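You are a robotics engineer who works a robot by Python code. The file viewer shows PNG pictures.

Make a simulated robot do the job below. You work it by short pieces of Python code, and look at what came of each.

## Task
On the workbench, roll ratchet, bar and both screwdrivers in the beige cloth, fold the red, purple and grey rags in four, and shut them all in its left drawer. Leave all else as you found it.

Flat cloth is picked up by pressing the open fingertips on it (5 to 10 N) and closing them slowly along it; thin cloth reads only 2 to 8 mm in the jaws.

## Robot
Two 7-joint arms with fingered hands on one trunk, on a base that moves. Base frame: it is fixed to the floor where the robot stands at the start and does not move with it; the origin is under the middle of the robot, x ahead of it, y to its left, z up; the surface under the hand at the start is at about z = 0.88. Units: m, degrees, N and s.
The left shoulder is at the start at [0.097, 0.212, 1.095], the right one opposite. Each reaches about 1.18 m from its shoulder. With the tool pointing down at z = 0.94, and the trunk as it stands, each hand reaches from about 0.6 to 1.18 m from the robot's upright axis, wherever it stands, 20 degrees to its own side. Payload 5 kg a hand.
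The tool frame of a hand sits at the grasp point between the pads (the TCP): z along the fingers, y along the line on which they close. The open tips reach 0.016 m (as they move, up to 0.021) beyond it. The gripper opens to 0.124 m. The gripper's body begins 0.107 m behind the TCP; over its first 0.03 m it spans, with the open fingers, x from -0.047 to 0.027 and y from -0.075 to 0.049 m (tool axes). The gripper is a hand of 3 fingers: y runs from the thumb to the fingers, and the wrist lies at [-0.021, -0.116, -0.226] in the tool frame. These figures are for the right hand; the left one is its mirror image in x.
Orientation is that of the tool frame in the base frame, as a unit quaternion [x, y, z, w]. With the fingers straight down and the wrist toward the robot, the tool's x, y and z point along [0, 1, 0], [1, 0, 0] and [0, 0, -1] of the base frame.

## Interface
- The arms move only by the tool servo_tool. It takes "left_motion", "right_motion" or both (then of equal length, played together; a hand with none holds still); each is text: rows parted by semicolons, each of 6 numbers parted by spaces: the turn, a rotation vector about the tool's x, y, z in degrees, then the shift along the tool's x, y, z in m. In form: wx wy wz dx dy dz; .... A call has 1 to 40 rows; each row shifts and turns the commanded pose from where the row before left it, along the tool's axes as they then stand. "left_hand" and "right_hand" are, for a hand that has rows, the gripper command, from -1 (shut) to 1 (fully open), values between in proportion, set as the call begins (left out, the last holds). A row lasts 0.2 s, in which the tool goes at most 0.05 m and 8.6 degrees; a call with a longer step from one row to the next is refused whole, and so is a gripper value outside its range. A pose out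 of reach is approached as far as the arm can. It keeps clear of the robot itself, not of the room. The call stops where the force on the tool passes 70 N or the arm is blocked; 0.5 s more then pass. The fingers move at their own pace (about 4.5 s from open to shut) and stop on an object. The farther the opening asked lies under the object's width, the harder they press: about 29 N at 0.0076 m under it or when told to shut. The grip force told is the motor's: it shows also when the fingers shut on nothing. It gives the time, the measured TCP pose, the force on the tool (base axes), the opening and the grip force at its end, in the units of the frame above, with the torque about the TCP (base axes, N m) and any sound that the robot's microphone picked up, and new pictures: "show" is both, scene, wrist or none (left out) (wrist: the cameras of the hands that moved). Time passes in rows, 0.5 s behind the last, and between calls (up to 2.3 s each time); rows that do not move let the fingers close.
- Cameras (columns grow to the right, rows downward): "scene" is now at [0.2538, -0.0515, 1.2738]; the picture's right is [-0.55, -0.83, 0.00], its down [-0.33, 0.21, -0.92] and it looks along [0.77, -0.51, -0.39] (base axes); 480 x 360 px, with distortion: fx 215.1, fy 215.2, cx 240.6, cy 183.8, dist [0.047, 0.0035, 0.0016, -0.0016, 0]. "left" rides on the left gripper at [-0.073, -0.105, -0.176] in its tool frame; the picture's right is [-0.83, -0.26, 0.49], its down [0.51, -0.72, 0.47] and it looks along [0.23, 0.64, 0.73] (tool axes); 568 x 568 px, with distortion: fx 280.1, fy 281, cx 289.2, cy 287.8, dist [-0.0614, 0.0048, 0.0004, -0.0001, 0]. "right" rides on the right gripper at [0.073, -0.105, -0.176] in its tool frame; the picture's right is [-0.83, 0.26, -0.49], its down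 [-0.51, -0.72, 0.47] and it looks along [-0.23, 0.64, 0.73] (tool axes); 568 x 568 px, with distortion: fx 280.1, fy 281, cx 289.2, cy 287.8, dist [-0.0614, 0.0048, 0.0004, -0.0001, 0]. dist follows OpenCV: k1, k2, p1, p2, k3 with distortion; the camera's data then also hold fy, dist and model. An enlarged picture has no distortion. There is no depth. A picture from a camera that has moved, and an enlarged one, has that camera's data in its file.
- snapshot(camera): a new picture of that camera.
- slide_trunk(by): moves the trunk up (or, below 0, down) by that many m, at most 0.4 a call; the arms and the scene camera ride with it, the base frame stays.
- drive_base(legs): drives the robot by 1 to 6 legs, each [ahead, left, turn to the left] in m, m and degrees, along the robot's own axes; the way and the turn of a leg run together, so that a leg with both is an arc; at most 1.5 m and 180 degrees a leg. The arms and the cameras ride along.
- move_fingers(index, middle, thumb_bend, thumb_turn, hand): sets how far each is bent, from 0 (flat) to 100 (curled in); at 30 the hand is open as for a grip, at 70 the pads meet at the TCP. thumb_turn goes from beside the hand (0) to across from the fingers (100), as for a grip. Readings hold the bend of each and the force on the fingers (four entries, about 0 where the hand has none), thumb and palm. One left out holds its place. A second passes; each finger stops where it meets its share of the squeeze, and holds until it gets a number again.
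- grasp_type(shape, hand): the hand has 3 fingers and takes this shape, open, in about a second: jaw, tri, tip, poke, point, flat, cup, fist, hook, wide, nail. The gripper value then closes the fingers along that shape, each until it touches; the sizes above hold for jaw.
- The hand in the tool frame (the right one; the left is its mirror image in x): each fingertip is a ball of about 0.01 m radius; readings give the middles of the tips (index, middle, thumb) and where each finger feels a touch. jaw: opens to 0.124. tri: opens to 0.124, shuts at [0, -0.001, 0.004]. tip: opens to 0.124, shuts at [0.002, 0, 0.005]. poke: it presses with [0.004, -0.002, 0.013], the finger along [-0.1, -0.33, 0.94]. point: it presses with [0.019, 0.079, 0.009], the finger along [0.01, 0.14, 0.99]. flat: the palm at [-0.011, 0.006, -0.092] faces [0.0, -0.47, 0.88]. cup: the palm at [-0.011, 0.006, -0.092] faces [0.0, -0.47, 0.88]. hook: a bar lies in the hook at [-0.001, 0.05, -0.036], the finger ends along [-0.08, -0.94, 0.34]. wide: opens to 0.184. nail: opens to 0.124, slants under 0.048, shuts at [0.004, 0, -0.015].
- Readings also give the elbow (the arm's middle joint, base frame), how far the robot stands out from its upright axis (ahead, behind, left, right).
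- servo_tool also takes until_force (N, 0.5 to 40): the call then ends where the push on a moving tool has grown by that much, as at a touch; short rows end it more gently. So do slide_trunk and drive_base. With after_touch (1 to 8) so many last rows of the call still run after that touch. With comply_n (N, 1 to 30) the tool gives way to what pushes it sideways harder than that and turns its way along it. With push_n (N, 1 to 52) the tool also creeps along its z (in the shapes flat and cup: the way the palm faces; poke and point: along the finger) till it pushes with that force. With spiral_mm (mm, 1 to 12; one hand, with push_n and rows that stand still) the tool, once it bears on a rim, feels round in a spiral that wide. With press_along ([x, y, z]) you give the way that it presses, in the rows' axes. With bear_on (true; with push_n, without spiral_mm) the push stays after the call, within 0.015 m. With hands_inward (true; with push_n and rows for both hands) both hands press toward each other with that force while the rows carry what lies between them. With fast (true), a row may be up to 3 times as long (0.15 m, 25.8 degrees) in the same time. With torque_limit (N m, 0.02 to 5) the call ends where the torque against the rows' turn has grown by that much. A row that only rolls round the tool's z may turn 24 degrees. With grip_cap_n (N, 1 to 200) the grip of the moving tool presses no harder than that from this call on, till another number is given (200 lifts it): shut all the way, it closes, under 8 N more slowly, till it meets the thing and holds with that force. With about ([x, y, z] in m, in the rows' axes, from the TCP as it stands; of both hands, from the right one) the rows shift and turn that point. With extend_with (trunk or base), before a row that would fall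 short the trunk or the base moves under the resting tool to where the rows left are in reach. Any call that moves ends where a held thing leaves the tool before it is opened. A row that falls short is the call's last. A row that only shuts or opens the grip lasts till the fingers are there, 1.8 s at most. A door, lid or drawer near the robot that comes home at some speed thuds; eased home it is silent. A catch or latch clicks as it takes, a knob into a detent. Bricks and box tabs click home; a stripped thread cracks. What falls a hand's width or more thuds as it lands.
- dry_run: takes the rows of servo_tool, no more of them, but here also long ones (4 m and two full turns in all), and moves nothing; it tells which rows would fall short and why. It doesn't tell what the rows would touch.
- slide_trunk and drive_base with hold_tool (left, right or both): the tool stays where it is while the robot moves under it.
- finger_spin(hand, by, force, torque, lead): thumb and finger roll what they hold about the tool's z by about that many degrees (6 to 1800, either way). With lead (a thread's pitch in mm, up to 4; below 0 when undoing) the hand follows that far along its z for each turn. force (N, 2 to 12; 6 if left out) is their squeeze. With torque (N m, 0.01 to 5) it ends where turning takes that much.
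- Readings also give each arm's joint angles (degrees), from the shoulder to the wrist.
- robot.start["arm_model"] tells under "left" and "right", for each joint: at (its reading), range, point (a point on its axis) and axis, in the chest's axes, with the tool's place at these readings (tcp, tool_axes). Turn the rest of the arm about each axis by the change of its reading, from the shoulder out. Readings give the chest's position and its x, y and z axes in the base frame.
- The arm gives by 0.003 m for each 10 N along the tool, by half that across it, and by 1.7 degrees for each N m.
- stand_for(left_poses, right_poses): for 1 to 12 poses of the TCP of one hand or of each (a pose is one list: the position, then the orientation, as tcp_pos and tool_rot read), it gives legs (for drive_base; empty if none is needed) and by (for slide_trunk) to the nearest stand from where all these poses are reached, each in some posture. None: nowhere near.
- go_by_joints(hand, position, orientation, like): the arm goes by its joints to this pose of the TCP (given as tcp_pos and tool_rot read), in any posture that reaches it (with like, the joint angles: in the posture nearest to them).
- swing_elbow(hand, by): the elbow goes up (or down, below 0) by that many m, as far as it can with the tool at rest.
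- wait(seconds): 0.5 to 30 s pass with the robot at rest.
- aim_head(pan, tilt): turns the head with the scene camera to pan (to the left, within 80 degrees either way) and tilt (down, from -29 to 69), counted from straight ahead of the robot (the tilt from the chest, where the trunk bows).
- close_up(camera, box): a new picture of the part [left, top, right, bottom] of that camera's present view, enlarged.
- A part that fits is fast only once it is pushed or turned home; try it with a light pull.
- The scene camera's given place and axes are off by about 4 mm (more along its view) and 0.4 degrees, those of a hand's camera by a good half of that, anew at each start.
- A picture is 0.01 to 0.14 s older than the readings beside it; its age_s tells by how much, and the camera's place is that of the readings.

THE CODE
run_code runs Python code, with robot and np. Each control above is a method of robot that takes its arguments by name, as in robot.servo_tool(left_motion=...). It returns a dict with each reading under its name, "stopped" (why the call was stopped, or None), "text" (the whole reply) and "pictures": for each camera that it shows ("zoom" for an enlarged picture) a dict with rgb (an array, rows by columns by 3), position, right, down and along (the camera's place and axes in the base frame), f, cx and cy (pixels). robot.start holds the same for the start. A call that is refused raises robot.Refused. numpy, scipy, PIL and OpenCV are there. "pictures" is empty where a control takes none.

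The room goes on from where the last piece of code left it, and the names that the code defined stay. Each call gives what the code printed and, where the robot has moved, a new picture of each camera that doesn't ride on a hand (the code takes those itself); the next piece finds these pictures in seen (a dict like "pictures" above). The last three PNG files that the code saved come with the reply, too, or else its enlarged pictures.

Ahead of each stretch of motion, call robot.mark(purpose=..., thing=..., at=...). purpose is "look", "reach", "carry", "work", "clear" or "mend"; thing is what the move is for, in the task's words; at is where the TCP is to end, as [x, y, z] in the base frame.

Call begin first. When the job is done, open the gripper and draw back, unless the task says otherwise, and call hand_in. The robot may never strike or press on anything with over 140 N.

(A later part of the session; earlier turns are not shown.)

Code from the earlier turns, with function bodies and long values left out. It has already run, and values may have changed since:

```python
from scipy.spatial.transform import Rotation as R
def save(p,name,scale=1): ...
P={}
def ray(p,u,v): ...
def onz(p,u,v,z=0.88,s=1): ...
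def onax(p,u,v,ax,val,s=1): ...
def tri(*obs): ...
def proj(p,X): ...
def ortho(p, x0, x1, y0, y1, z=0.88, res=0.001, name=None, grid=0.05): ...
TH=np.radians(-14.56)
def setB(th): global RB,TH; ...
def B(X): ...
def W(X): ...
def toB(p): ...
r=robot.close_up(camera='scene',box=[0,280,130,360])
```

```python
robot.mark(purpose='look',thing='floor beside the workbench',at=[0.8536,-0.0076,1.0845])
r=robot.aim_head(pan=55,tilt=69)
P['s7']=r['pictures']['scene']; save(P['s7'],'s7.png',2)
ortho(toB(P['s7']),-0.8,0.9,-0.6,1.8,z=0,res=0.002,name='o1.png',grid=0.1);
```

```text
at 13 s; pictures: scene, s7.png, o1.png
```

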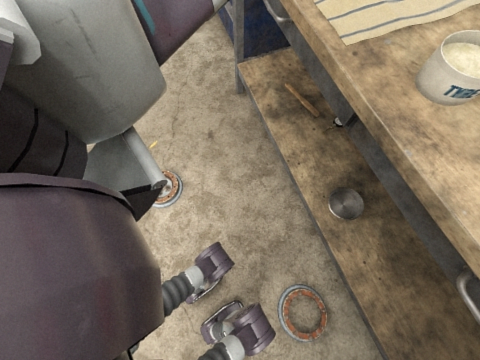

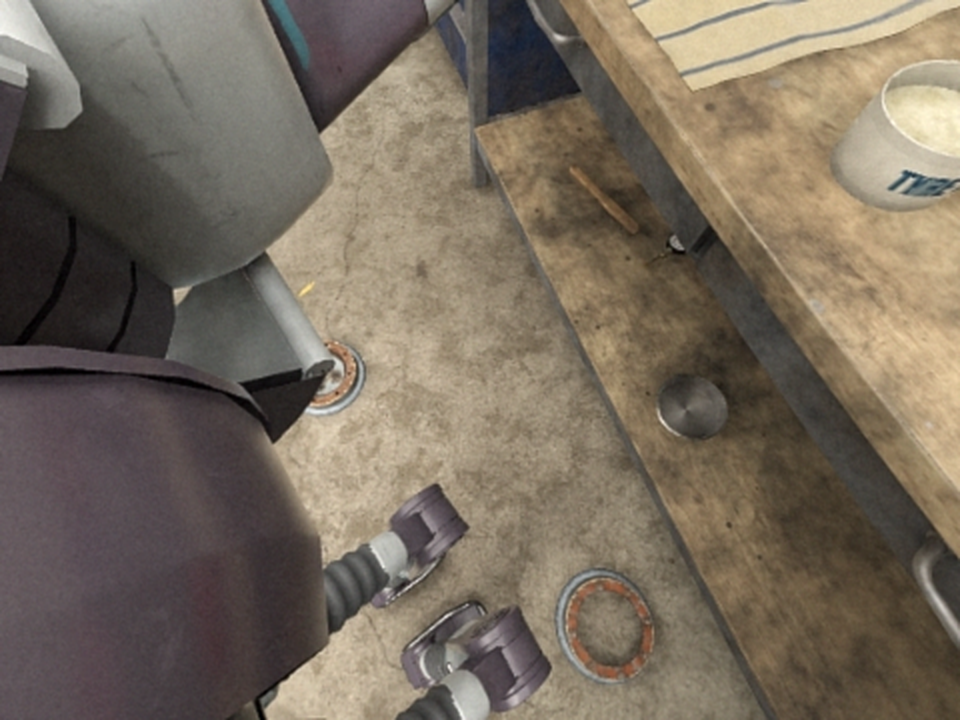

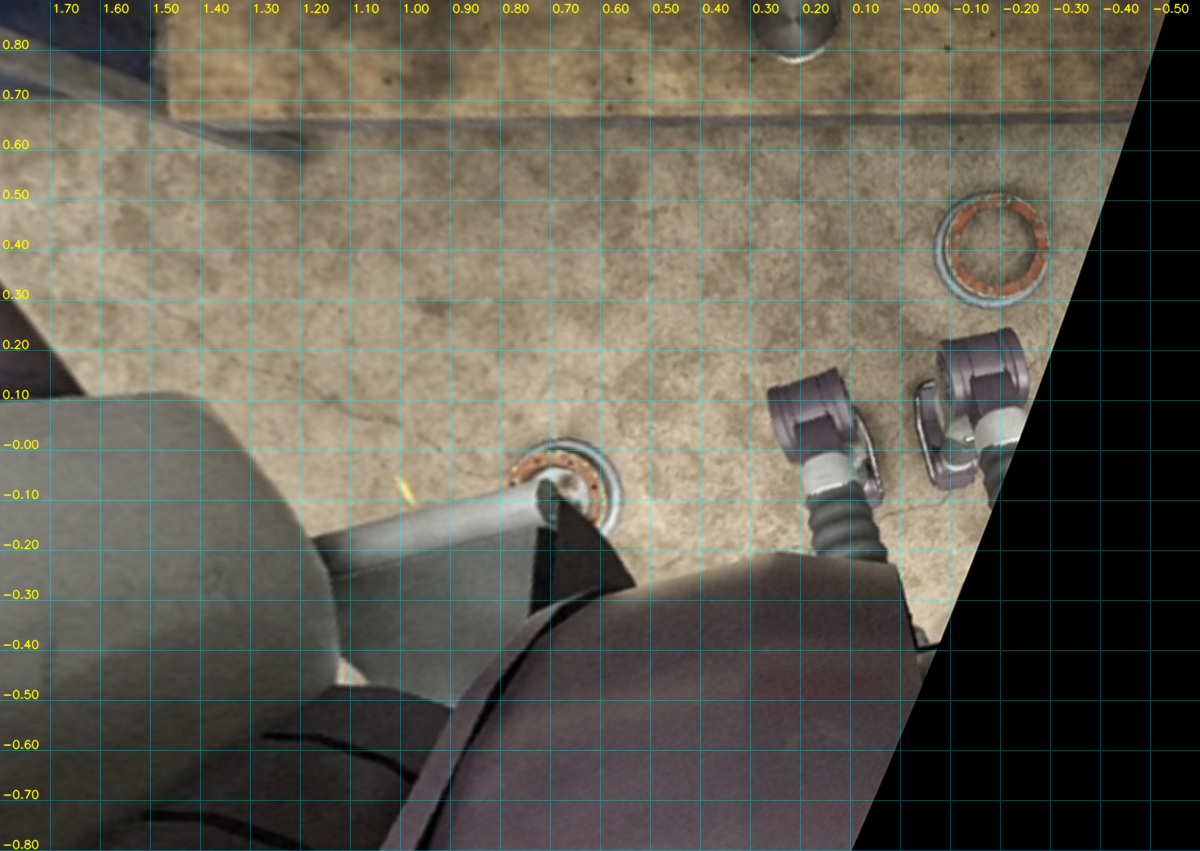

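```python
from scipy.spatial.transform import Slerp
from scipy.optimize import least_squares
S=dict(robot.start)
def upd(r):
    for k,v in r.items():
        if k not in('pictures','text'): S[k]=v
    return r
def tcp(h): return B(S[h+'_tcp_pos']), R.from_matrix(RB.T)*R.from_quat(S[h+'_tool_rot'])
R0=R.from_matrix(np.array([[0,1,0],[1,0,0],[0,0,-1.]]).T)
def ori(yaw=0,pitch=0,roll=0):
    # bench frame. yaw: about z (0: thumb->fingers along +u). pitch>0: fingertips swing toward the fingers' side (away from robot). roll>0: tips swing to +x of tool (left)
    return R.from_euler('z',yaw,degrees=True)*R0*R.from_euler('x',-pitch,degrees=True)*R.from_euler('y',roll,degrees=True)
def unori(Rr):
    M=Rr.as_matrix(); return dict(x=M[:,0].round(3),y=M[:,1].round(3),z=M[:,2].round(3))
def base():
    x,y,h=S['robot x, y, heading']; p=B([x,y,0]); return np.array([p[0],p[1],h-np.degrees(TH)])
def status(r=None,hs=('left','right')):
    if r is not None and r.get('stopped'): print('STOPPED:',r['stopped'])
    if r is not None:
        for k in r:
            if k not in robot.start and k not in('text','pictures','stopped'): print('  +',k,':',r[k])
    for h in hs:
        p,q=tcp(h); M=q.as_matrix()
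        print(h,'p',p.round(4),'y',M[:,1].round(2),'z',M[:,2].round(2),'F',B(S[h+'_force']).round(1),'w',S[h+'_gripper_width'],'gf',S[h+'_finger_force'],'q',S[h+'_joint angles'],'elb',B(S[h+'_elbow']).round(2))
    print('base',base().round(3),'t',S['clock'],'trunk',S['trunk travel left (down, up)'])
AM=robot.start['arm_model']
def fk_chest(h,q,full=False):
    m=AM[h];Rm=np.eye(3);t=np.zeros(3);pts=[]
    for i in range(7):
        a=np.array(m['axis'][i]);a=a/np.linalg.norm(a);p=np.array(m['point'][i])
        pts.append(Rm@p+t)
        Ri=R.from_rotvec(a*np.radians(q[i]-m['at'][i])).as_matrix()
        t=Rm@(p-Ri@p)+t;Rm=Rm@Ri
    pos=Rm@np.array(m['tcp'])+t; Rt=Rm@np.array(m['tool_axes']).T
    return (pos,Rt,np.array(pts)) if full else (pos,Rt)
def chest(): return B(S['chest position']), RB.T@np.array(S['chest axes']).T
def fk(h,q,ch=None):
    c,Rc=ch or chest(); p,Rt,pts=fk_chest(h,q,True); return c+Rc@p,Rc@Rt,pts@Rc.T+c
for h in('left','right'):
    p,Rt,pts=fk(h,S[h+'_joint angles']); print(p,tcp(h)[0],pts[3],B(S[h+'_elbow']))
print(unori(ori(0,30,0)),unori(ori(0,0,30)),unori(ori(30)))
def densify(start,wps,blend=0.04):
    # list of poses finely sampled with rounded corners; wps=(pos,rot or None)
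    ps=[np.array(start[0],float)];qs=[start[1]]
    for w in wps:
        ps.append(np.array(w[0],float) if w[0] is not None else ps[-1]); qs.append(w[1] if len(w)>1 and w[1] is not None else qs[-1])
    return ps,qs
def seglen(ps,qs,wa=0.05/8.6):
    return np.array([max(np.linalg.norm(ps[i+1]-ps[i]),wa*np.degrees((qs[i].inv()*qs[i+1]).magnitude()),1e-5) for i in range(len(ps)-1)])
def curve(ps,qs,L,blend):
    cs=np.r_[0,np.cumsum(L)]
    def lin(s):
        i=int(min(max(np.searchsorted(cs,s,side='right')-1,0),len(L)-1));f=np.clip((s-cs[i])/L[i],0,1)
        return ps[i]+f*(ps[i+1]-ps[i]), qs[i]*R.from_rotvec((qs[i].inv()*qs[i+1]).as_rotvec()*f)
    def at(s):
        for i in range(1,len(L)):
            b=min(blend,L[i-1]/2,L[i]/2)
            if b>1e-4 and abs(s-cs[i])<b:
                f=(s-cs[i]+b)/(2*b);a=lin(cs[i]-b);c=lin(cs[i]+b)
                p=(1-f)**2*a[0]+2*f*(1-f)*ps[i]+f*f*c[0]
                q=qs[i]*R.from_rotvec((1-f)**2*(qs[i].inv()*a[1]).as_rotvec()+f*f*(qs[i].inv()*c[1]).as_rotvec())
                return p,q
        return lin(s)
    return at,cs[-1]
def profile(T,step,ease=2):
    n=max(1,int(np.ceil(T/step-1e-6)))
    if n<=1 and T<0.004: return np.array([T])
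    while True:
        k=np.arange(n);w=np.minimum(1,np.minimum(k+1,n-k)/(ease+1)) if ease else np.ones(n)
        d=w/w.sum()*T
        if d.max()<=step+1e-9: return np.cumsum(d)
        n+=1
def torows(start,poses):
    p,q=start;out=[]
    for p2,q2 in poses:
        w=np.degrees((q.inv()*q2).as_rotvec());d=q.inv().apply(p2-p)
        out.append(' '.join(f'{x:.3f}' for x in w)+' '+' '.join(f'{x:.5f}' for x in d));p,q=p2,q2
    return out
def plan(left=None,right=None,step=0.04,blend=0.05,ease=2,start=None):
    H={h:w for h,w in(('left',left),('right',right)) if w is not None}
    st={h:(start[h] if start and h in start else tcp(h)) for h in H}
    D={h:densify(st[h],H[h]) for h in H};Ls={h:seglen(*D[h]) for h in H}
    if len(H)==2 and len(Ls['left'])==len(Ls['right']):
        L=np.maximum(Ls['left'],Ls['right']);Ls={h:L for h in H}
    C={h:curve(*D[h],Ls[h],blend) for h in H};T=max(c[1] for c in C.values())
    ss=profile(T,step,ease)/T
    return st,{h:[C[h][0](s*C[h][1]) for s in ss] for h in H}
def move(left=None,right=None,lh=None,rh=None,step=0.04,blend=0.05,ease=2,hold=0,dry=False,quiet=False,start=None,**kw):
    st,PP=plan(left,right,step,blend,ease,start)
    rows={h:torows(st[h],PP[h])+['0 0 0 0 0 0']*hold for h in PP}
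    n=len(next(iter(rows.values())))
    if dry:
        if n>40:
            idx=np.linspace(0,len(next(iter(PP.values())))-1,40).round().astype(int)
            rows={h:torows(st[h],[PP[h][i] for i in idx]) for h in PP}
        r=robot.dry_run(**{h+'_motion':'; '.join(rows[h]) for h in rows});print(n,'rows:',r['text']);return r
    for i in range(0,n,40):
        a={h+'_motion':'; '.join(rows[h][i:i+40]) for h in rows}
        if lh is not None and i==0:a['left_hand']=lh
        if rh is not None and i==0:a['right_hand']=rh
        r=upd(robot.servo_tool(**a,**kw))
        if r.get('stopped'):break
    if not quiet: status(r,tuple(rows))
    return r
def gv(w): return float(np.clip(w/0.124*2-1,-1,1))
def mark(purpose,thing,at): robot.mark(purpose=purpose,thing=thing,at=[round(float(x),4) for x in W(at)])
def leg(frm,to):
    th=np.radians(to[2]-frm[2]);h=np.radians(frm[2]);d=np.array(to[:2])-np.array(frm[:2])
    d=np.array([np.cos(h)*d[0]+np.sin(h)*d[1],-np.sin(h)*d[0]+np.cos(h)*d[1]])
    if abs(th)>1e-6:
        a,b=np.sin(th)/th,(1-np.cos(th))/th; d=np.linalg.solve([[a,-b],[b,a]],d)
    return [round(float(d[0]),4),round(float(d[1]),4),round(float(np.degrees(th)),2)]
def drive(*tos,**kw):
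    f=base();legs=[]
    for t in tos: legs.append(leg(f,t));f=t
    r=upd(robot.drive_base(legs=legs,**kw));status(r);return r
def head(pan,tilt):
    r=upd(robot.aim_head(pan=pan,tilt=tilt));return toB(r['pictures']['scene'])
def snap(c='scene'): return toB(robot.snapshot(camera=c)['pictures'][c])
def zoom(c,box): return toB(robot.close_up(camera=c,box=[int(b) for b in box])['pictures']['zoom'])
status()
move(left=[([0.62,0.45,1.06],ori(14))],dry=True);
```

```text
[0.828  0.2072 1.0845] [0.8281 0.2072 1.0845] [0.4412 0.4933 1.1149] [0.4414 0.4927 1.1149]
[ 0.6731 -0.4385  1.0482] [ 0.6723 -0.4381  1.0476] [ 0.1611 -0.4967  1.4554] [ 0.1611 -0.4965  1.455 ]
{'x': array([0., 1., 0.]), 'y': array([0.866, 0.   , 0.5  ]), 'z': array([ 0.5  ,  0.   , -0.866])} {'x': array([0.   , 0.866, 0.5  ]), 'y': array([1., 0., 0.]), 'z': array([ 0.   ,  0.5  , -0.866])} {'x': array([-0.5  ,  0.866,  0.   ]), 'y': array([0.866, 0.5  , 0.   ]), 'z': array([ 0.,  0., -1.])}
left p [0.8281 0.2072 1.0845] y [0.97 0.25 0.  ] z [ 0.01 -0.   -1.  ] F [0. 0. 0.] w 0.1238 gf 0.1 q [126.3, 22.7, -64.1, 89.8, 56.3, -98.0, 57.1] elb [0.44 0.49 1.11]
right p [ 0.6723 -0.4381  1.0476] y [0.97 0.25 0.01] z [ 0.01 -0.   -1.  ] F [0. 0. 0.] w 0.1238 gf 0.0 q [50.7, 142.3, -36.2, 116.2, -32.1, 26.0, 160.1] elb [ 0.16 -0.5   1.46]
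base [-0.001 -0.002 14.76 ] t 0.0 trunk [-0.284, 0.28]
11 rows: every row is in reach
left fingertips at the last pose, as now bent (base frame): [[0.784, 0.27, 1.056], [0.785, 0.295, 1.055], [0.641, 0.28, 1.058]]
at 13 s; pictures: scene
```

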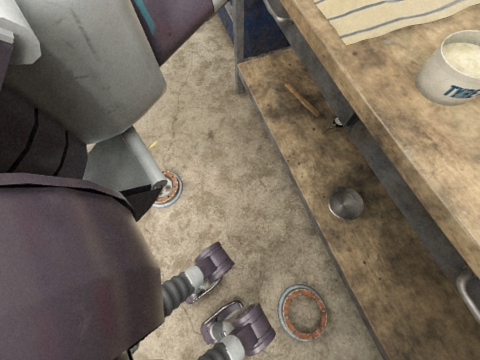

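```python
mark('reach','beige cloth',tcp('left')[0])
r=upd(robot.slide_trunk(by=0.25,hold_tool='both'));status(r)
print(S['chest position'],S['chest axes'],S['stands out'],S['head pan, tilt'])
def ik(h,pos,rot,q0,ch=None,reg=1e-4):
    lo,hi=np.array(AM[h]['range']).T;Rd=rot.as_matrix();q0=np.clip(q0,lo+1.1,hi-1.1)
    def f(q):
        p,Rt,_=fk(h,q,ch);E=Rd.T@Rt
        return np.r_[p-pos,0.2*R.from_matrix(E).as_rotvec(),reg*np.radians(q-q0)*10]
    s=least_squares(f,q0,bounds=(lo+1,hi-1),xtol=1e-5,ftol=1e-6,max_nfev=60)
    return s.x,np.linalg.norm(s.fun[:6])
def iks(h,pos,rot,ch=None,n=25,seed=0):
    rg=np.random.default_rng(seed);lo,hi=np.array(AM[h]['range']).T;out=[]
    for i in range(n):
        q,e=ik(h,np.array(pos),rot,rg.uniform(lo*.9+hi*.1,hi*.9+lo*.1),ch)
        if e<2e-3 and all(np.abs(q-o[0]).max()>20 for o in out): out.append((q,np.minimum(q-lo,hi-q).min(),fk(h,q,ch)[2][3]))
    return sorted(out,key=lambda o:-o[1])
```

```text
left p [0.828  0.207  1.0827] y [0.97 0.25 0.  ] z [ 0. -0. -1.] F [-0.  -0.2  0.2] w 0.1238 gf 0.2 q [92.8, 23.4, -78.7, 83.2, 47.4, -76.1, 60.9] elb [0.37 0.48 1.27]
right p [ 0.6722 -0.4384  1.0466] y [0.97 0.26 0.01] z [ 0.01 -0.   -1.  ] F [ 0.  -0.4  0.4] w 0.1238 gf 0.0 q [-4.7, 130.2, -29.1, 112.9, -43.2, -2.1, 167.1] elb [ 0.3  -0.53  1.62]
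base [-0.001 -0.002 14.76 ] t 17.8 trunk [-0.534, 0.03]
[0.0099, 0.0001, 1.3553] [[0.9717, 0.0002, -0.2362], [-0.0002, 1.0, 0.0001], [0.2362, 0.0, 0.9717]] [0.95, 0.26, 0.46, 0.7] [55.1, 68.8]
at 18 s; pictures: scene
```

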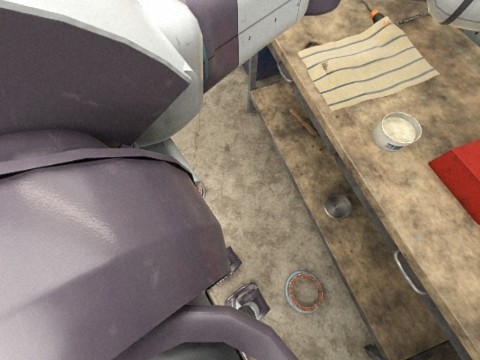

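```python
Q={k:toB(v) for k,v in P.items()}
Q['a0']=toB(seen['scene'])
mark('look','beige cloth',tcp('left')[0])
Q['a1']=head(28,30);save(Q['a1'],'a1.png',2)
print(Q['a1']['position'])
ch0=(np.array([0.01,0,1.355]),np.array(S['chest axes']).T)
for h,sg in(('left',1),('right',-1)):
  for pos,o in [([0.6,0.2*sg,0.88],ori(0)),([0.45,0.2*sg,0.88],ori(0)),([0.9,0.2*sg,0.88],ori(0)),([0.6,0.15*sg,0.88],ori(-90*sg))]:
    print(h,pos,unori(o)['y'])
    for q,m,e in iks(h,pos,o,ch0,n=14)[:5]: print('   ',q.round(0),round(m),e.round(2))
  break
```

```text
[0.1324 0.0787 1.5408]
left [0.6, 0.2, 0.88] [1. 0. 0.]
    [  89.   57. -106.  121.   28.  -62.   86.] 23 [0.31 0.59 1.27]
    [ 47.  53. -55. 121.  25. -74.  61.] 23 [0.22 0.58 1.1 ]
    [ 27.  36. -27. 121.  18. -82.  38.] 23 [0.15 0.48 0.97]
    [  86.   57. -103.  121. -152.   63.  -96.] 12 [0.3  0.6  1.26]
    [  51.   54.  -60.  121. -155.   72. -117.] 9 [0.23 0.58 1.12]
left [0.45, 0.2, 0.88] [1. 0. 0.]
    [  76.   65. -102.  139.   15.  -72.   91.] 5 [0.23 0.63 1.24]
    [-58. 139.  22. 139.  10. -64. 131.] 5 [0.39 0.51 1.43]
    [ 34.  61. -55. 139.  14. -78.  71.] 5 [0.14 0.62 1.12]
    [  5.  33. -16. 139.   9. -85.  34.] 5 [-0.    0.46  0.94]
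    [  0.  -2.   2. 139.   1. -89.  -3.] 5 [-0.04  0.2   0.88]
left [0.9, 0.2, 0.88] [1. 0. 0.]
    [ 77.  33. -75.  70.  44. -54.  45.] 56 [0.41 0.45 1.17]
    [ 65.  28. -49.  70.  32. -62.  33.] 51 [0.38 0.41 1.09]
    [  95.   33. -107.   70. -124.   42. -121.] 40 [0.44 0.44 1.28]
    [  76.   33.  -72.   70. -137.   55. -136.] 27 [0.41 0.44 1.16]
    [ 52.   0.   1.  70.   0. -72.  -1.] 23 [0.35 0.21 1.  ]
left [0.6, 0.15, 0.88] [ 0. -1.  0.]
    [ 81.  53. -90. 101. -77.  50. 126.] 43 [0.32 0.57 1.23]
    [ 47.  42. -42. 101.  82. -76. -53.] 39 [0.26 0.51 1.06]
    [  40.   34.  -29.  101. -106.   86.  125.] 29 [0.24 0.47 1.  ]
    [-65. 138.  42. 101. -36.  26. 101.] 1 [0.4  0.51 1.4 ]
    [ 119.   38. -146.  101.  -21.   24.   89.] 1 [0.41 0.49 1.43]
at 19 s; pictures: scene, a1.png
```

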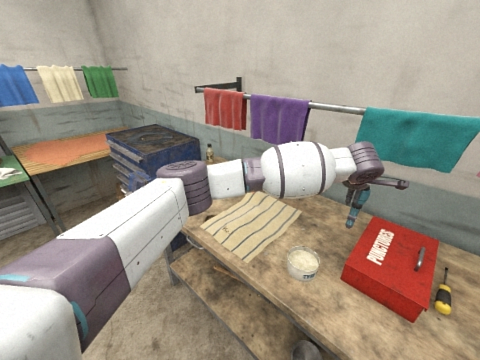

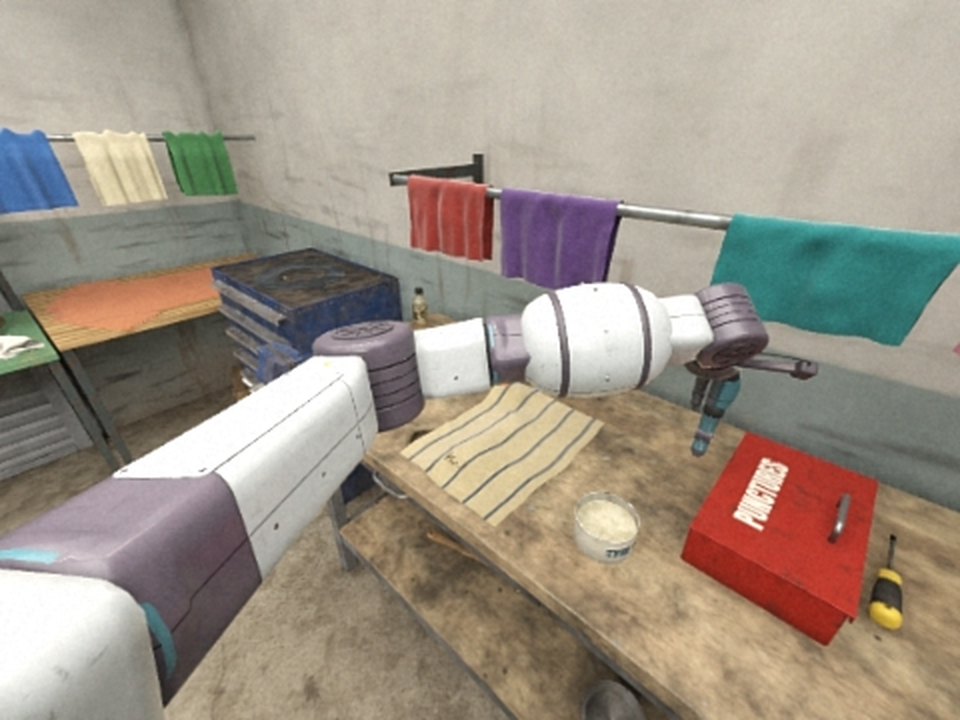

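```python
for n,a,b in [('redBL',(264,353),(411,245)),('redBR',(350,352),(484,260)),('redTL',(263,279),(408,177)),('purTL',(364,268),(501,188)),('purTR',(484,260),(619,201)),('purBL',(368,361),(502,275)),('tealTL',(596,249),(733,214)),('tealBR',(794,346),(903,345)),('railend',(245,283),(392,178)),('bottle',(280,424),(419,289)),('cloth c3',(510,548),(603,421))]:
    print(n,tri((Q['s5'],*a,2),(Q['a1'],*b,2)))
for n,a,b in [('c1',(88,191),(401,453)),('c2',(284,249),(497,525)),('c3',(423,93),(603,421)),('boxFL',(544,212),(682,556)),('boxFR',(706,245),(826,643)),('boxTFL',(551,154),(697,517))]:
    print(n,tri((Q['s6'],*a,2),(Q['a1'],*b,2)))
```

```text
redBL (array([0.8503, 0.9867, 1.2529]), [0.0007, 0.0007])
redBR (array([0.8592, 0.7355, 1.2608]), [0.0014, 0.0014])
redTL (array([0.854 , 0.9816, 1.4146]), [0.0003, 0.0003])
purTL (array([0.8496, 0.6821, 1.4181]), [0.0005, 0.0005])
purTR (array([0.8672, 0.4358, 1.4166]), [0.001, 0.001])
purBL (array([0.8325, 0.6605, 1.2478]), [0.0001, 0.0001])
tealTL (array([0.8649, 0.2563, 1.4166]), [0.0002, 0.0002])
tealBR (array([0.8594, 0.0281, 1.2853]), [0.001, 0.001])
railend (array([0.8496, 1.039 , 1.4082]), [0.0, 0.0])
bottle (array([1.02  , 1.1804, 1.0409]), [0.0005, 0.0005])
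cloth c3 (array([0.9836, 0.444 , 0.8814]), [0.0002, 0.0002])
c1 (array([0.5645, 0.7253, 0.8797]), [0.0013, 0.0013])
c2 (array([0.5617, 0.4366, 0.8747]), [0.0033, 0.0033])
c3 (array([0.9965, 0.448 , 0.8722]), [0.0016, 0.0016])
boxFL (array([0.733 , 0.1567, 0.878 ]), [0.0001, 0.0001])
boxFR (array([ 0.7291, -0.0427,  0.8812]), [0.0025, 0.0025])
boxTFL (array([0.7839, 0.1638, 0.9274]), [0.0031, 0.0031])
at 19 s; pictures: none, as the robot has not moved
```

```python
def rel(p,b=None):
    b=base() if b is None else b
    return np.array([b[0],b[1],0])+R.from_euler('z',b[2],degrees=True).apply(p)
hd=base()[2]
for h,sg in(('left',1),('right',-1)):
    print(h)
    for q,m,e in iks(h,rel([0.52,0.33*sg,1.04]),ori(hd,10),n=24)[:8]: print('   ',q.round(0),round(m),e.round(2))
move(left=[(rel([0.52,0.33,1.04]),ori(hd,10))],right=[(rel([0.52,-0.33,1.04]),ori(hd,10))],dry=True);
```

```text
left
    [ 91.  87. -96. 141.  30. -58.  73.] 3 [-0.08  0.69  1.33]
    [-17. 118.   1. 141.  16. -46. 108.] 3 [0.01 0.66 1.53]
    [ 44.  85. -47. 141.  31. -60.  70.] 3 [-0.09  0.69  1.31]
    [   9.   49.    5.  141. -147.   82. -146.] 3 [-0.1   0.57  1.04]
    [  87.   87.  -91.  141. -150.   58. -107.] 3 [-0.09  0.69  1.33]
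    [  44.   85.  -47.  141. -149.   60. -110.] 3 [-0.09  0.69  1.31]
    [  10.   72.   -7.  141. -147.   68. -124.] 3 [-0.11  0.66  1.2 ]
    [  9.  53.   3. 141.  33. -79.  38.] 3 [-0.11  0.59  1.06]
right
    [  9.  53.   3. 140.  33. -79.  37.] 4 [ 0.19 -0.57  1.06]
    [ 18.  14.  18. 140.  22. -99.  -0.] 4 [ 0.18 -0.3   0.89]
    [ 91.  86. -96. 140.  30. -57.  73.] 4 [ 0.26 -0.64  1.33]
    [-17. 118.   1. 140.  16. -46. 107.] 4 [ 0.33 -0.57  1.53]
    [ 44.  85. -47. 140.  31. -59.  69.] 4 [ 0.25 -0.64  1.31]
    [  10.   49.    5.  140. -147.   81. -147.] 4 [ 0.19 -0.54  1.04]
    [  11.   72.   -7.  140. -146.   67. -125.] 4 [ 0.22 -0.63  1.2 ]
    [  44.   85.  -47.  140. -149.   59. -111.] 4 [ 0.25 -0.64  1.31]
14 rows: every row is in reach
left fingertips at the last pose, as now bent (base frame): [[0.589, 0.322, 1.049], [0.59, 0.347, 1.048], [0.448, 0.331, 1.026]]
right fingertips at the last pose, as now bent (base frame): [[0.591, -0.321, 1.048], [0.593, -0.346, 1.047], [0.45, -0.331, 1.025]]
at 19 s; pictures: scene
```

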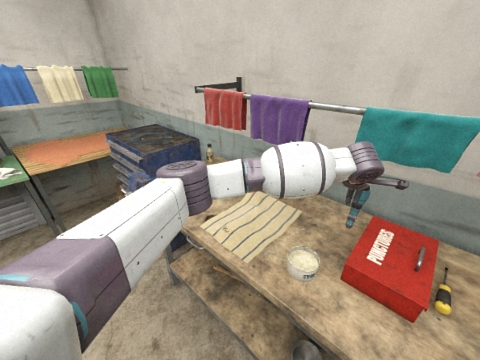

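```python
tl=rel([0.57,0.40,1.05]);tr=rel([0.57,-0.36,1.05])
mark('reach','beige cloth',tl)
move(left=[(tl,ori(hd-15,10))])
qr,e=ik('right',tr,ori(hd+15,10),np.array(S['left_joint angles']));print(qr,e)
mark('reach','beige cloth',tr)
def joints(h,pos,rot,like=None):
    a=dict(hand=h,position=[float(x) for x in W(pos)],orientation=[float(x) for x in (R.from_matrix(RB)*rot).as_quat()])
    if like is not None:a['like']=[float(x) for x in like]
    r=upd(robot.go_by_joints(**a));status(r,(h,));return r
joints('right',tr,ori(hd+15,10),qr)
```

```text
+ left joints allow a turn about the tool's z of : [200.0, -130.0]
left p [0.449  0.53   1.0505] y [ 0.98 -0.    0.18] z [ 0.18  0.   -0.98] F [ 0.1 -0.5  0. ] w 0.1238 gf 0.1 q [77.8, 90.9, -78.2, 126.9, 54.0, -36.7, 38.1] elb [-0.12  0.68  1.35]
base [-0.001 -0.002 14.76 ] t 22.7 trunk [-0.534, 0.03]
[ 77.9914  87.3939 -77.858  129.2257  49.6297 -40.9212  43.6837] 2.235843207707859e-06
right p [ 0.6419 -0.2044  1.0495] y [0.86 0.49 0.17] z [ 0.15  0.09 -0.99] F [ 0.2 -0.1  0.2] w 0.1238 gf 0.0 q [73.6, 87.3, -73.5, 129.2, 49.6, -41.2, 43.8] elb [ 0.25 -0.64  1.33]
base [-0.001 -0.002 14.76 ] t 28.0 trunk [-0.534, 0.03]
at 28 s; pictures: scene
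```

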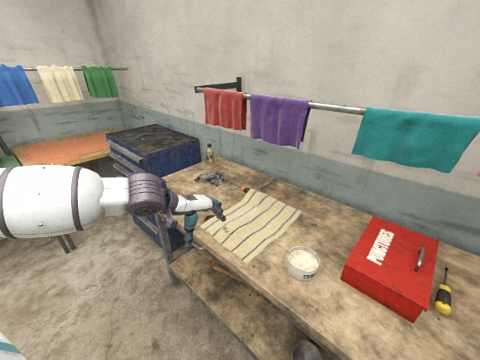

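```python
Q['a2']=toB(seen['scene'])
Q['a2z']=zoom('scene',[150,130,330,265]);save(Q['a2z'],'z1.png',2)
ortho(Q['a2z'],0.45,1.25,0.2,1.35,res=0.0012,name='o1.png',grid=0.1)
Q['a2l']=snap('left');save(Q['a2l'],'left.png',1.5)
```

```text
at 28 s; pictures: z1.png, o1.png, left.png
```

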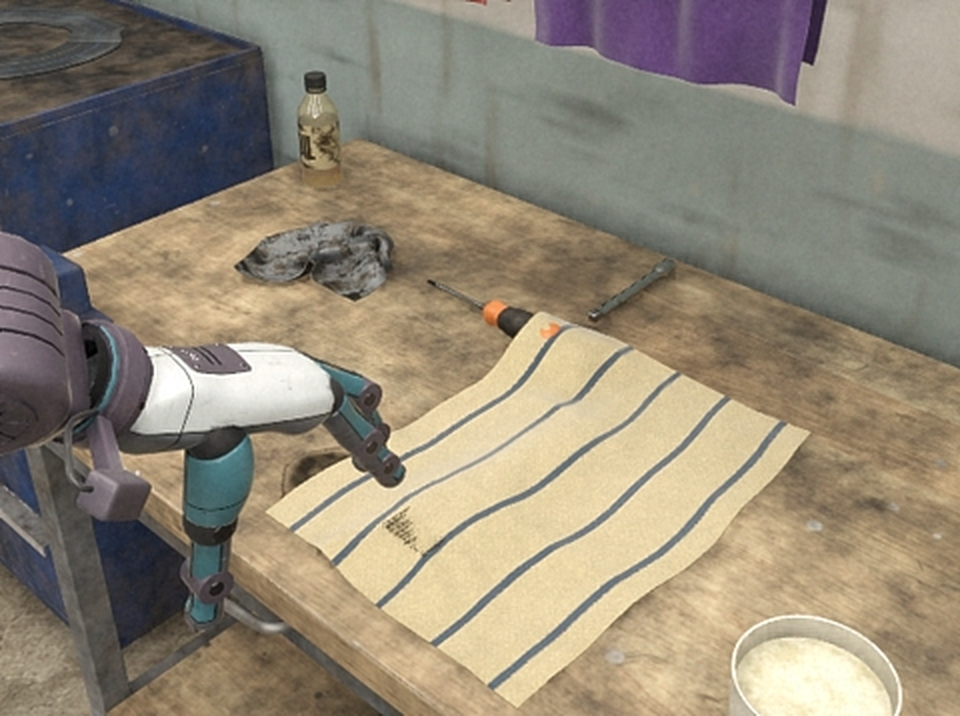

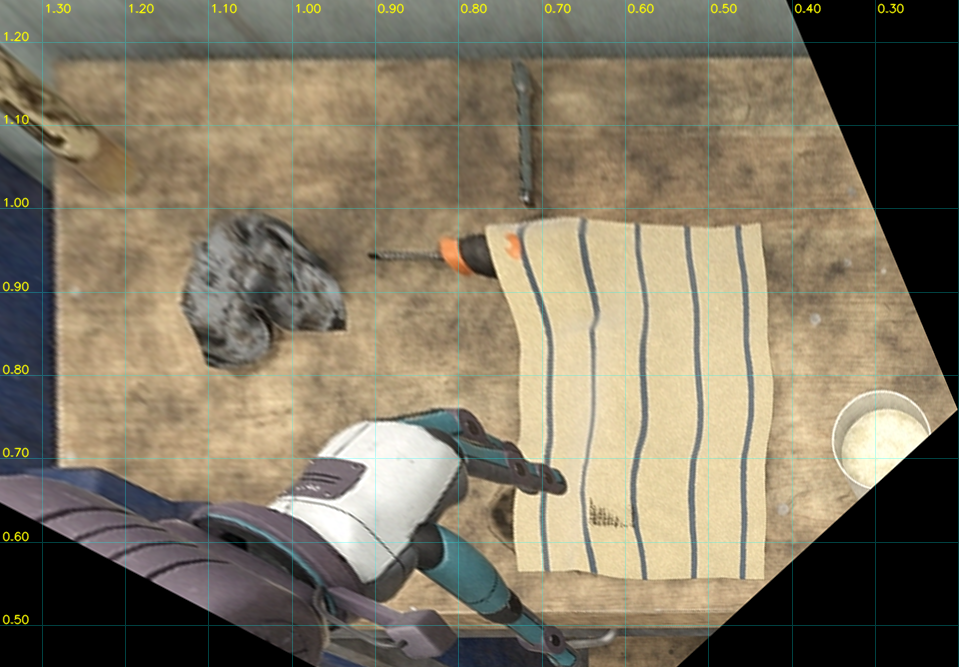

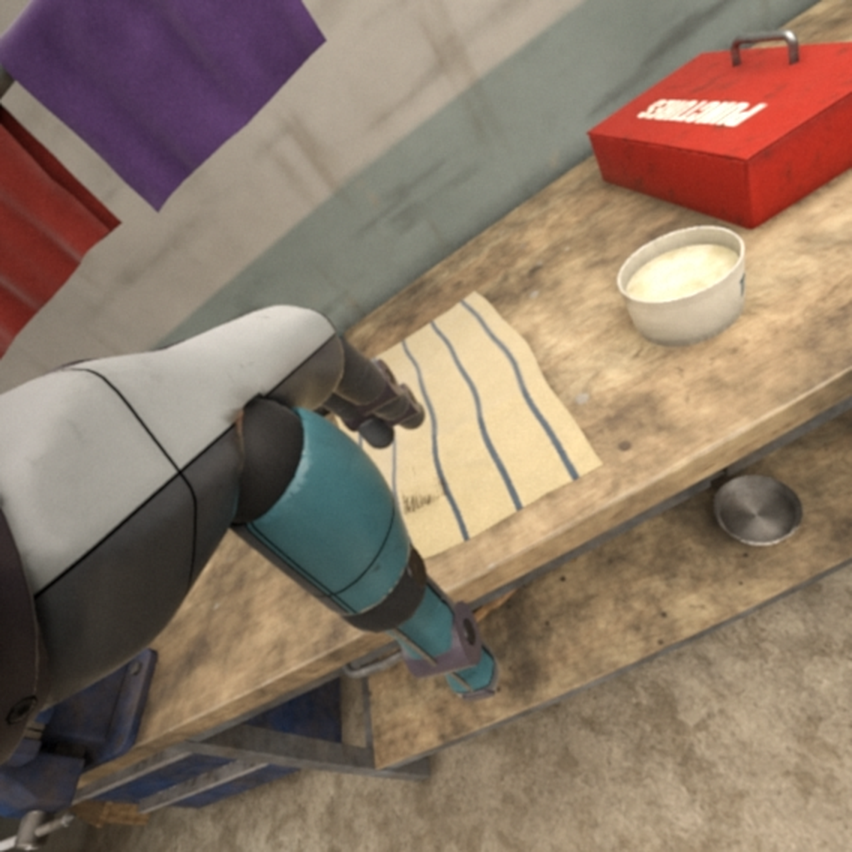

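```python
for n,a,b in [('cab far',(193,409),(322,249)),('cab right',(261,421),(399,280)),('cab near',(82,457),(293,307))]:
    print(n,tri((Q['s5'],*a,2),(Q['a1'],*b,2)))
p=Q['a2l']
print('vise base',onz(p,152,650,0.88,1.5),onz(p,128,752,0.88,1.5))
# heights from the low view, assuming v of the vise
for v in(1.13,1.2):
    print(v,onax(Q['z4'],545,620,1,v,2),onax(Q['z4'],600,660,1,v,2),onax(Q['z4'],415,702,1,v,2))
z=zoom('left',[0,380,200,568]);save(z,'z1.png',1.2)
save(Q['s2'],'z2.png',2)
```

```text
cab far (array([1.2985, 2.2468, 0.938 ]), [0.0376, 0.0376])
cab right (array([1.0786, 1.3606, 1.0186]), [0.0034, 0.0034])
cab near (array([0.6894, 1.4206, 1.0055]), [0.0032, 0.0032])
vise base [0.6359 1.0988 0.88  ] [0.5025 1.0848 0.88  ]
1.13 [0.506  1.13   1.0307] [0.5523 1.13   0.9977] [0.4059 1.13   0.9629]
1.2 [0.5297 1.2    1.0123] [0.5792 1.2    0.9769] [0.4225 1.2    0.9396]
at 28 s; pictures: z1.png, z2.png
```

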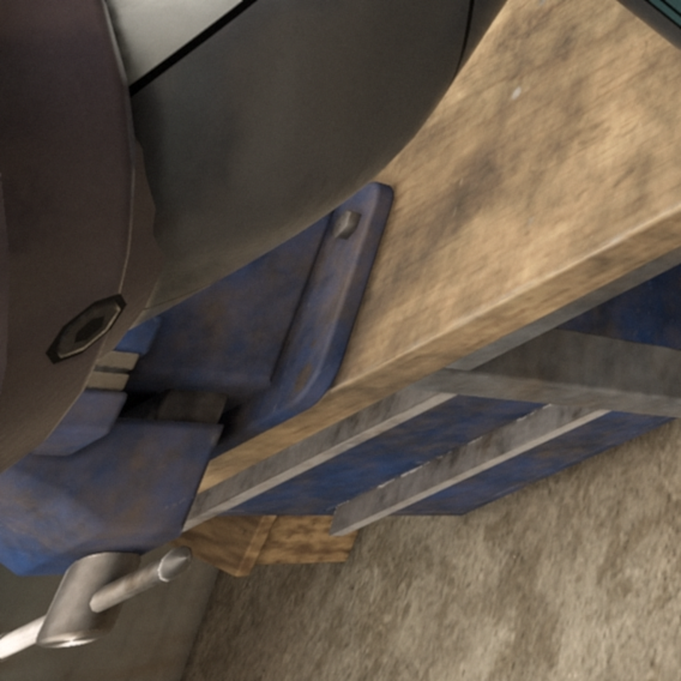

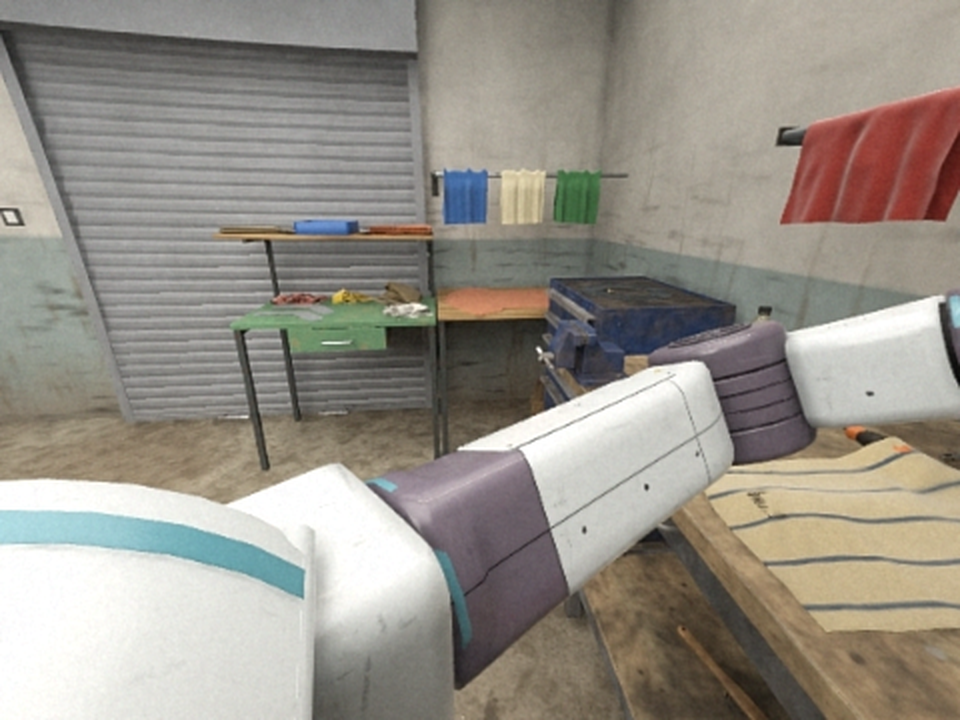

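```python
mark('reach','orange screwdriver',[0.70,0.23,1.05])
r=drive([0.15,0.38,0],[0.15,0.63,-2])
Q['b0']=head(12,38);save(Q['b0'],'b0.png',2)
ortho(Q['b0'],0.45,1.25,0.2,1.35,res=0.0012,name='o1.png',grid=0.1);
```

```text
STOPPED: stopped in leg 2: the robot was blocked (base on something outside, left, 0.04 m up); the commanded pose is now the measured one
  + stops so far : 1
  + stopped in leg 2 : the robot was blocked (base on something outside, left, 0.04 m up); the commanded pose is now the measured one
left p [0.7238 0.8057 1.0499] y [ 0.95 -0.26  0.18] z [ 0.17 -0.05 -0.98] F [ 0.4 -0.2 -0.1] w 0.1238 gf 0.1 q [77.8, 90.8, -78.2, 126.8, 54.2, -36.9, 38.0] elb [0.22 1.1  1.34]
right p [0.7204 0.0455 1.0506] y [0.95 0.25 0.17] z [ 0.17  0.05 -0.99] F [-0.4 -0.   0.2] w 0.1238 gf 0.0 q [73.6, 87.3, -73.4, 129.2, 49.7, -41.2, 43.8] elb [ 0.23 -0.28  1.33]
base [ 0.151  0.405 -0.34 ] t 35.8 trunk [-0.533, 0.03]
at 37 s; pictures: scene, b0.png, o1.png
```

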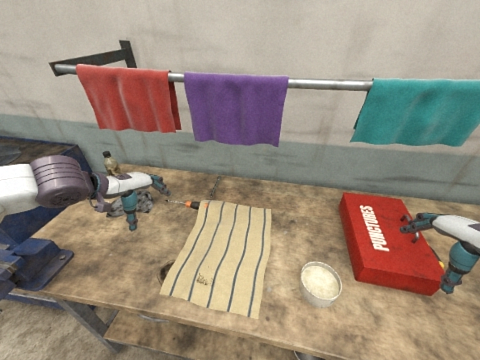

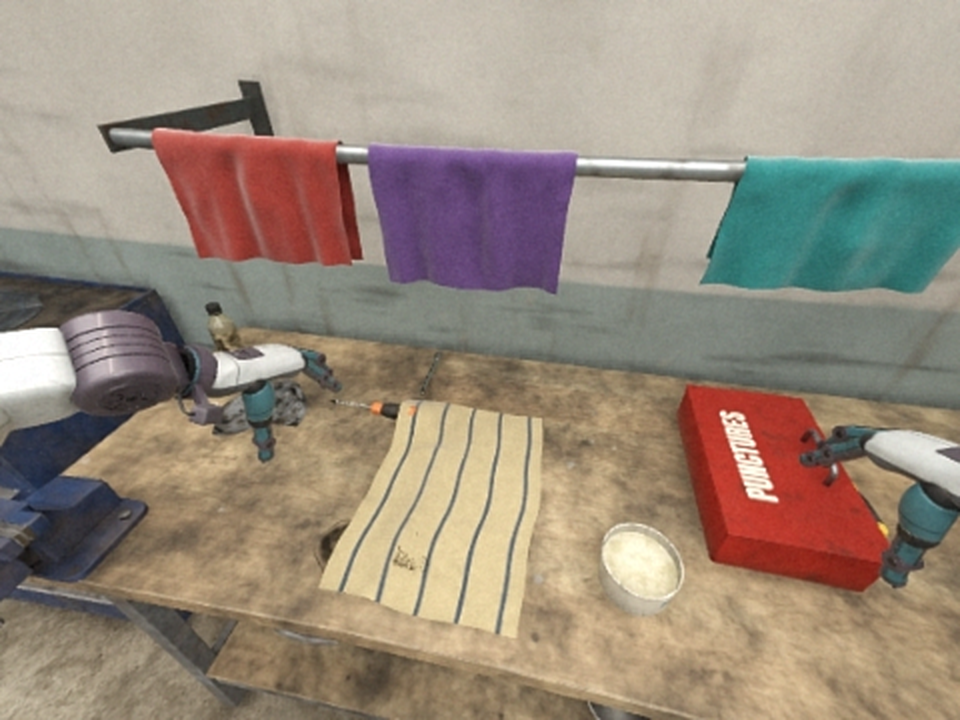

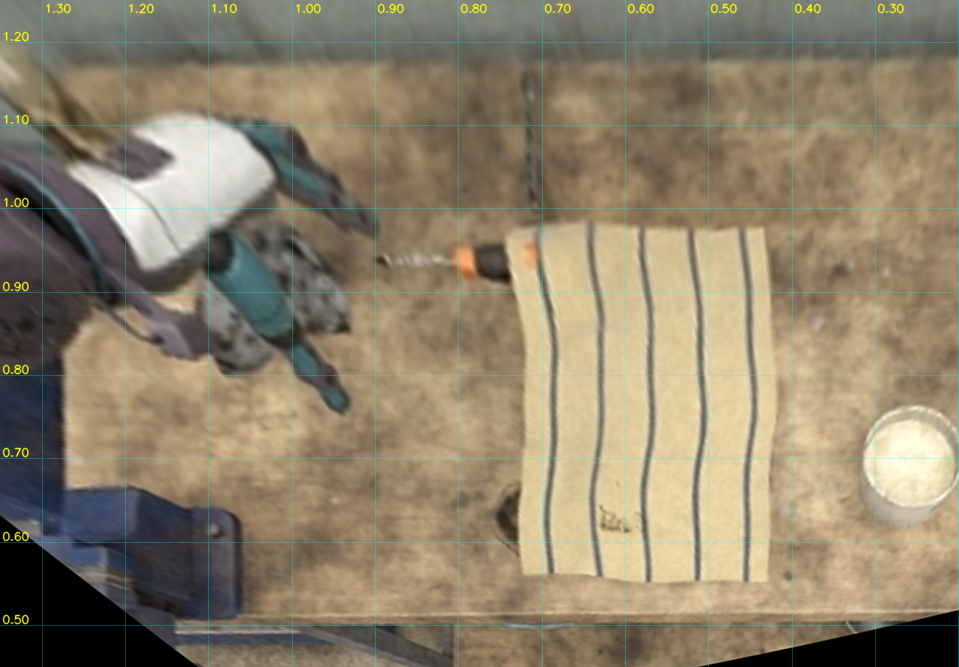

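```python
Q['b1']=zoom('scene',[155,160,255,235]);save(Q['b1'],'z1.png',2)
Q['b2']=zoom('scene',[140,190,300,330]);save(Q['b2'],'z2.png',2)
Q['b3']=snap('left');save(Q['b3'],'left.png',1.5)
print(S['stands out'])
```

```text
[0.66, 0.26, 0.77, 0.77]
at 37 s; pictures: z1.png, z2.png, left.png
```

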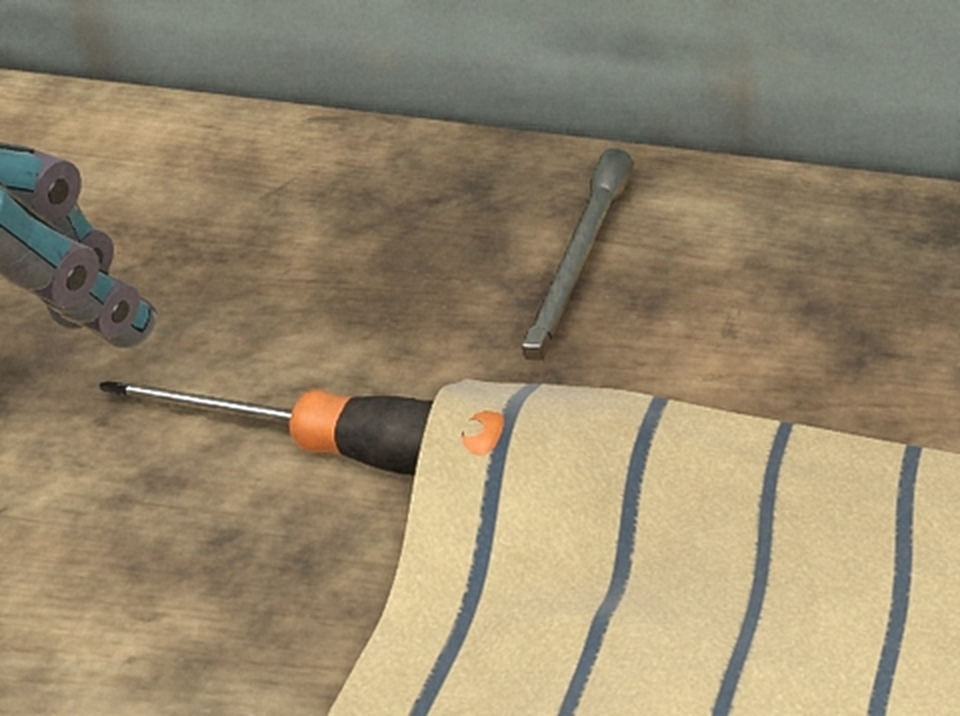

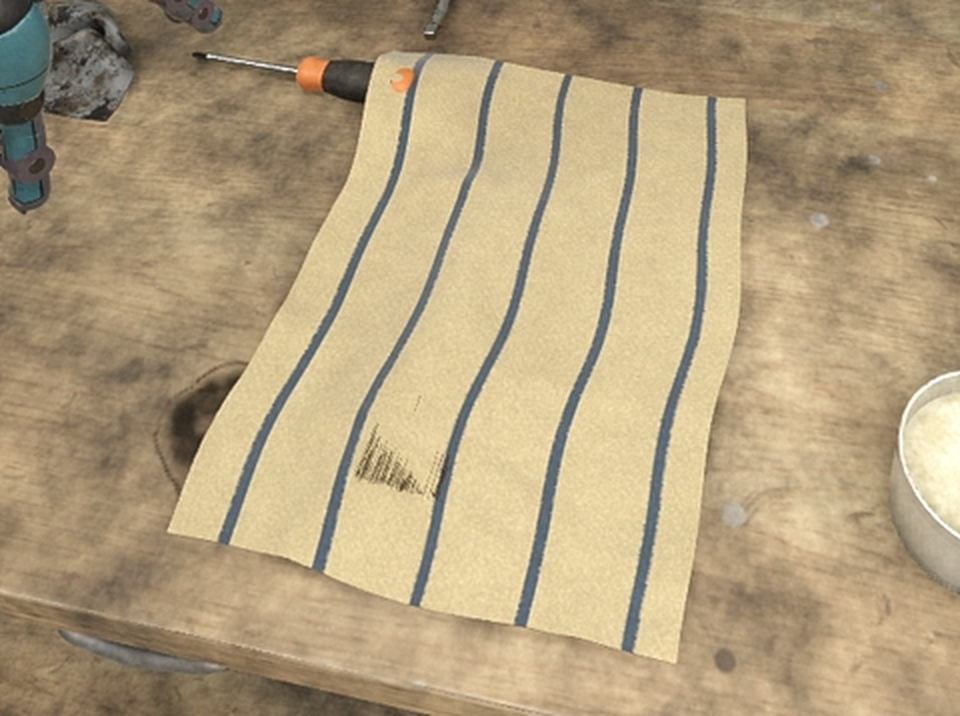

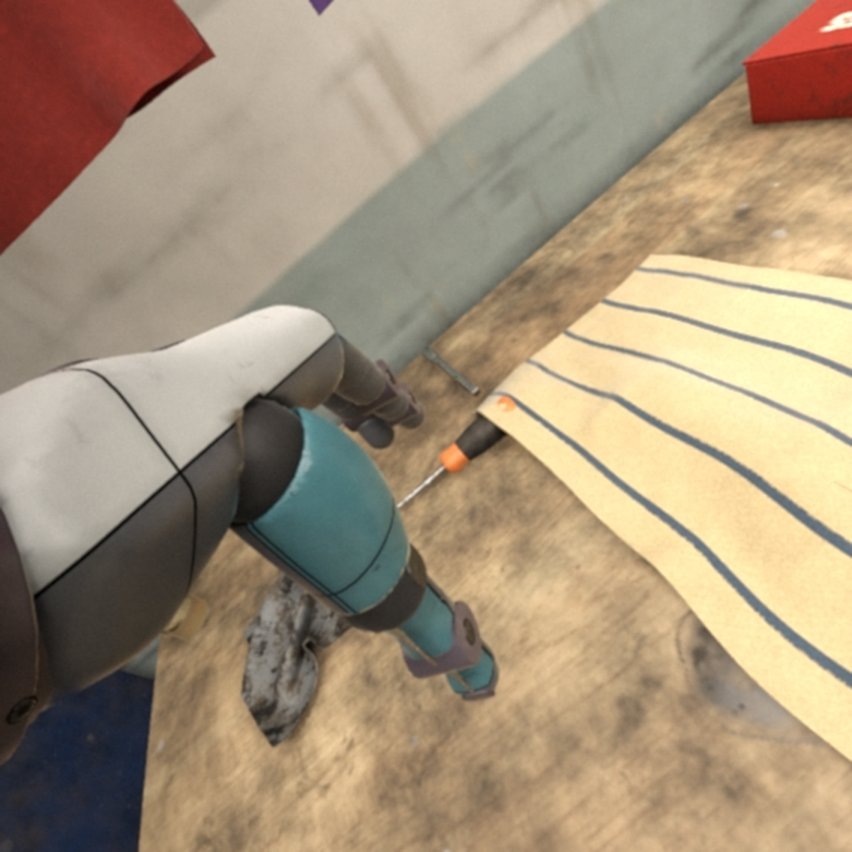

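```python
p=Q['b1']
for n,uv,z in [('tip',(100,386),0.89),('collar end',(292,417),0.895),('neck',(342,425),0.896),('cloth edge',(424,437),0.897),('bar sq',(534,350),0.886),('bar end',(617,162),0.89)]:
    print(n,onz(p,*uv,z,2))
print('dia',np.linalg.norm(onz(p,424,437,0.897,2)-p['position'])*72/2/p['f']*0.97)
print(tri((Q['b1'],100,386,2),(Q['z8'],5,291,2),(Q['a2z'],428,282,2)))
print(tri((Q['b1'],292,417,2),(Q['z8'],228,322,2),(Q['b3'],444,466,1.5)))
print(tri((Q['b1'],534,351,2),(Q['z8'],648,296,2),(Q['b3'],477,391,1.5)))
mark('reach','orange screwdriver',tcp('left')[0])
r=drive([0.15,0.38,24],hold_tool='left')
Q['b4']=toB(r['pictures']['scene'])
```

```text
tip [0.9256 0.8897 0.89  ]
collar end [0.9193 0.7924 0.895 ]
neck [0.918 0.768 0.896]
cloth edge [0.9172 0.7292 0.897 ]
bar sq [0.9944 0.7044 0.886 ]
bar end [1.142  0.7062 0.89  ]
dia 0.03149365674835454
(array([0.9297, 0.8933, 0.8868]), [0.0011, 0.001, 0.002])
(array([0.9209, 0.7968, 0.8936]), [0.0032, 0.0026, 0.0024])
(array([0.9971, 0.708 , 0.8844]), [0.0028, 0.0017, 0.0025])
  + stops so far : 1
left p [0.7245 0.8034 1.051 ] y [ 0.95 -0.26  0.18] z [ 0.17 -0.04 -0.98] F [ 0.2 -0.3  0. ] w 0.1238 gf 0.1 q [84.2, 58.4, -78.0, 112.9, 63.3, -44.5, 21.2] elb [0.18 1.05 1.26]
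right p [0.8193 0.2837 1.05  ] y [0.77 0.62 0.17] z [ 0.13  0.11 -0.98] F [-0.  -0.2  0.2] w 0.1238 gf 0.0 q [73.7, 87.3, -73.4, 129.3, 49.7, -41.2, 43.7] elb [ 0.51 -0.21  1.33]
base [ 0.152  0.382 23.76 ] t 41.3 trunk [-0.533, 0.031]
at 41 s; pictures: scene
```

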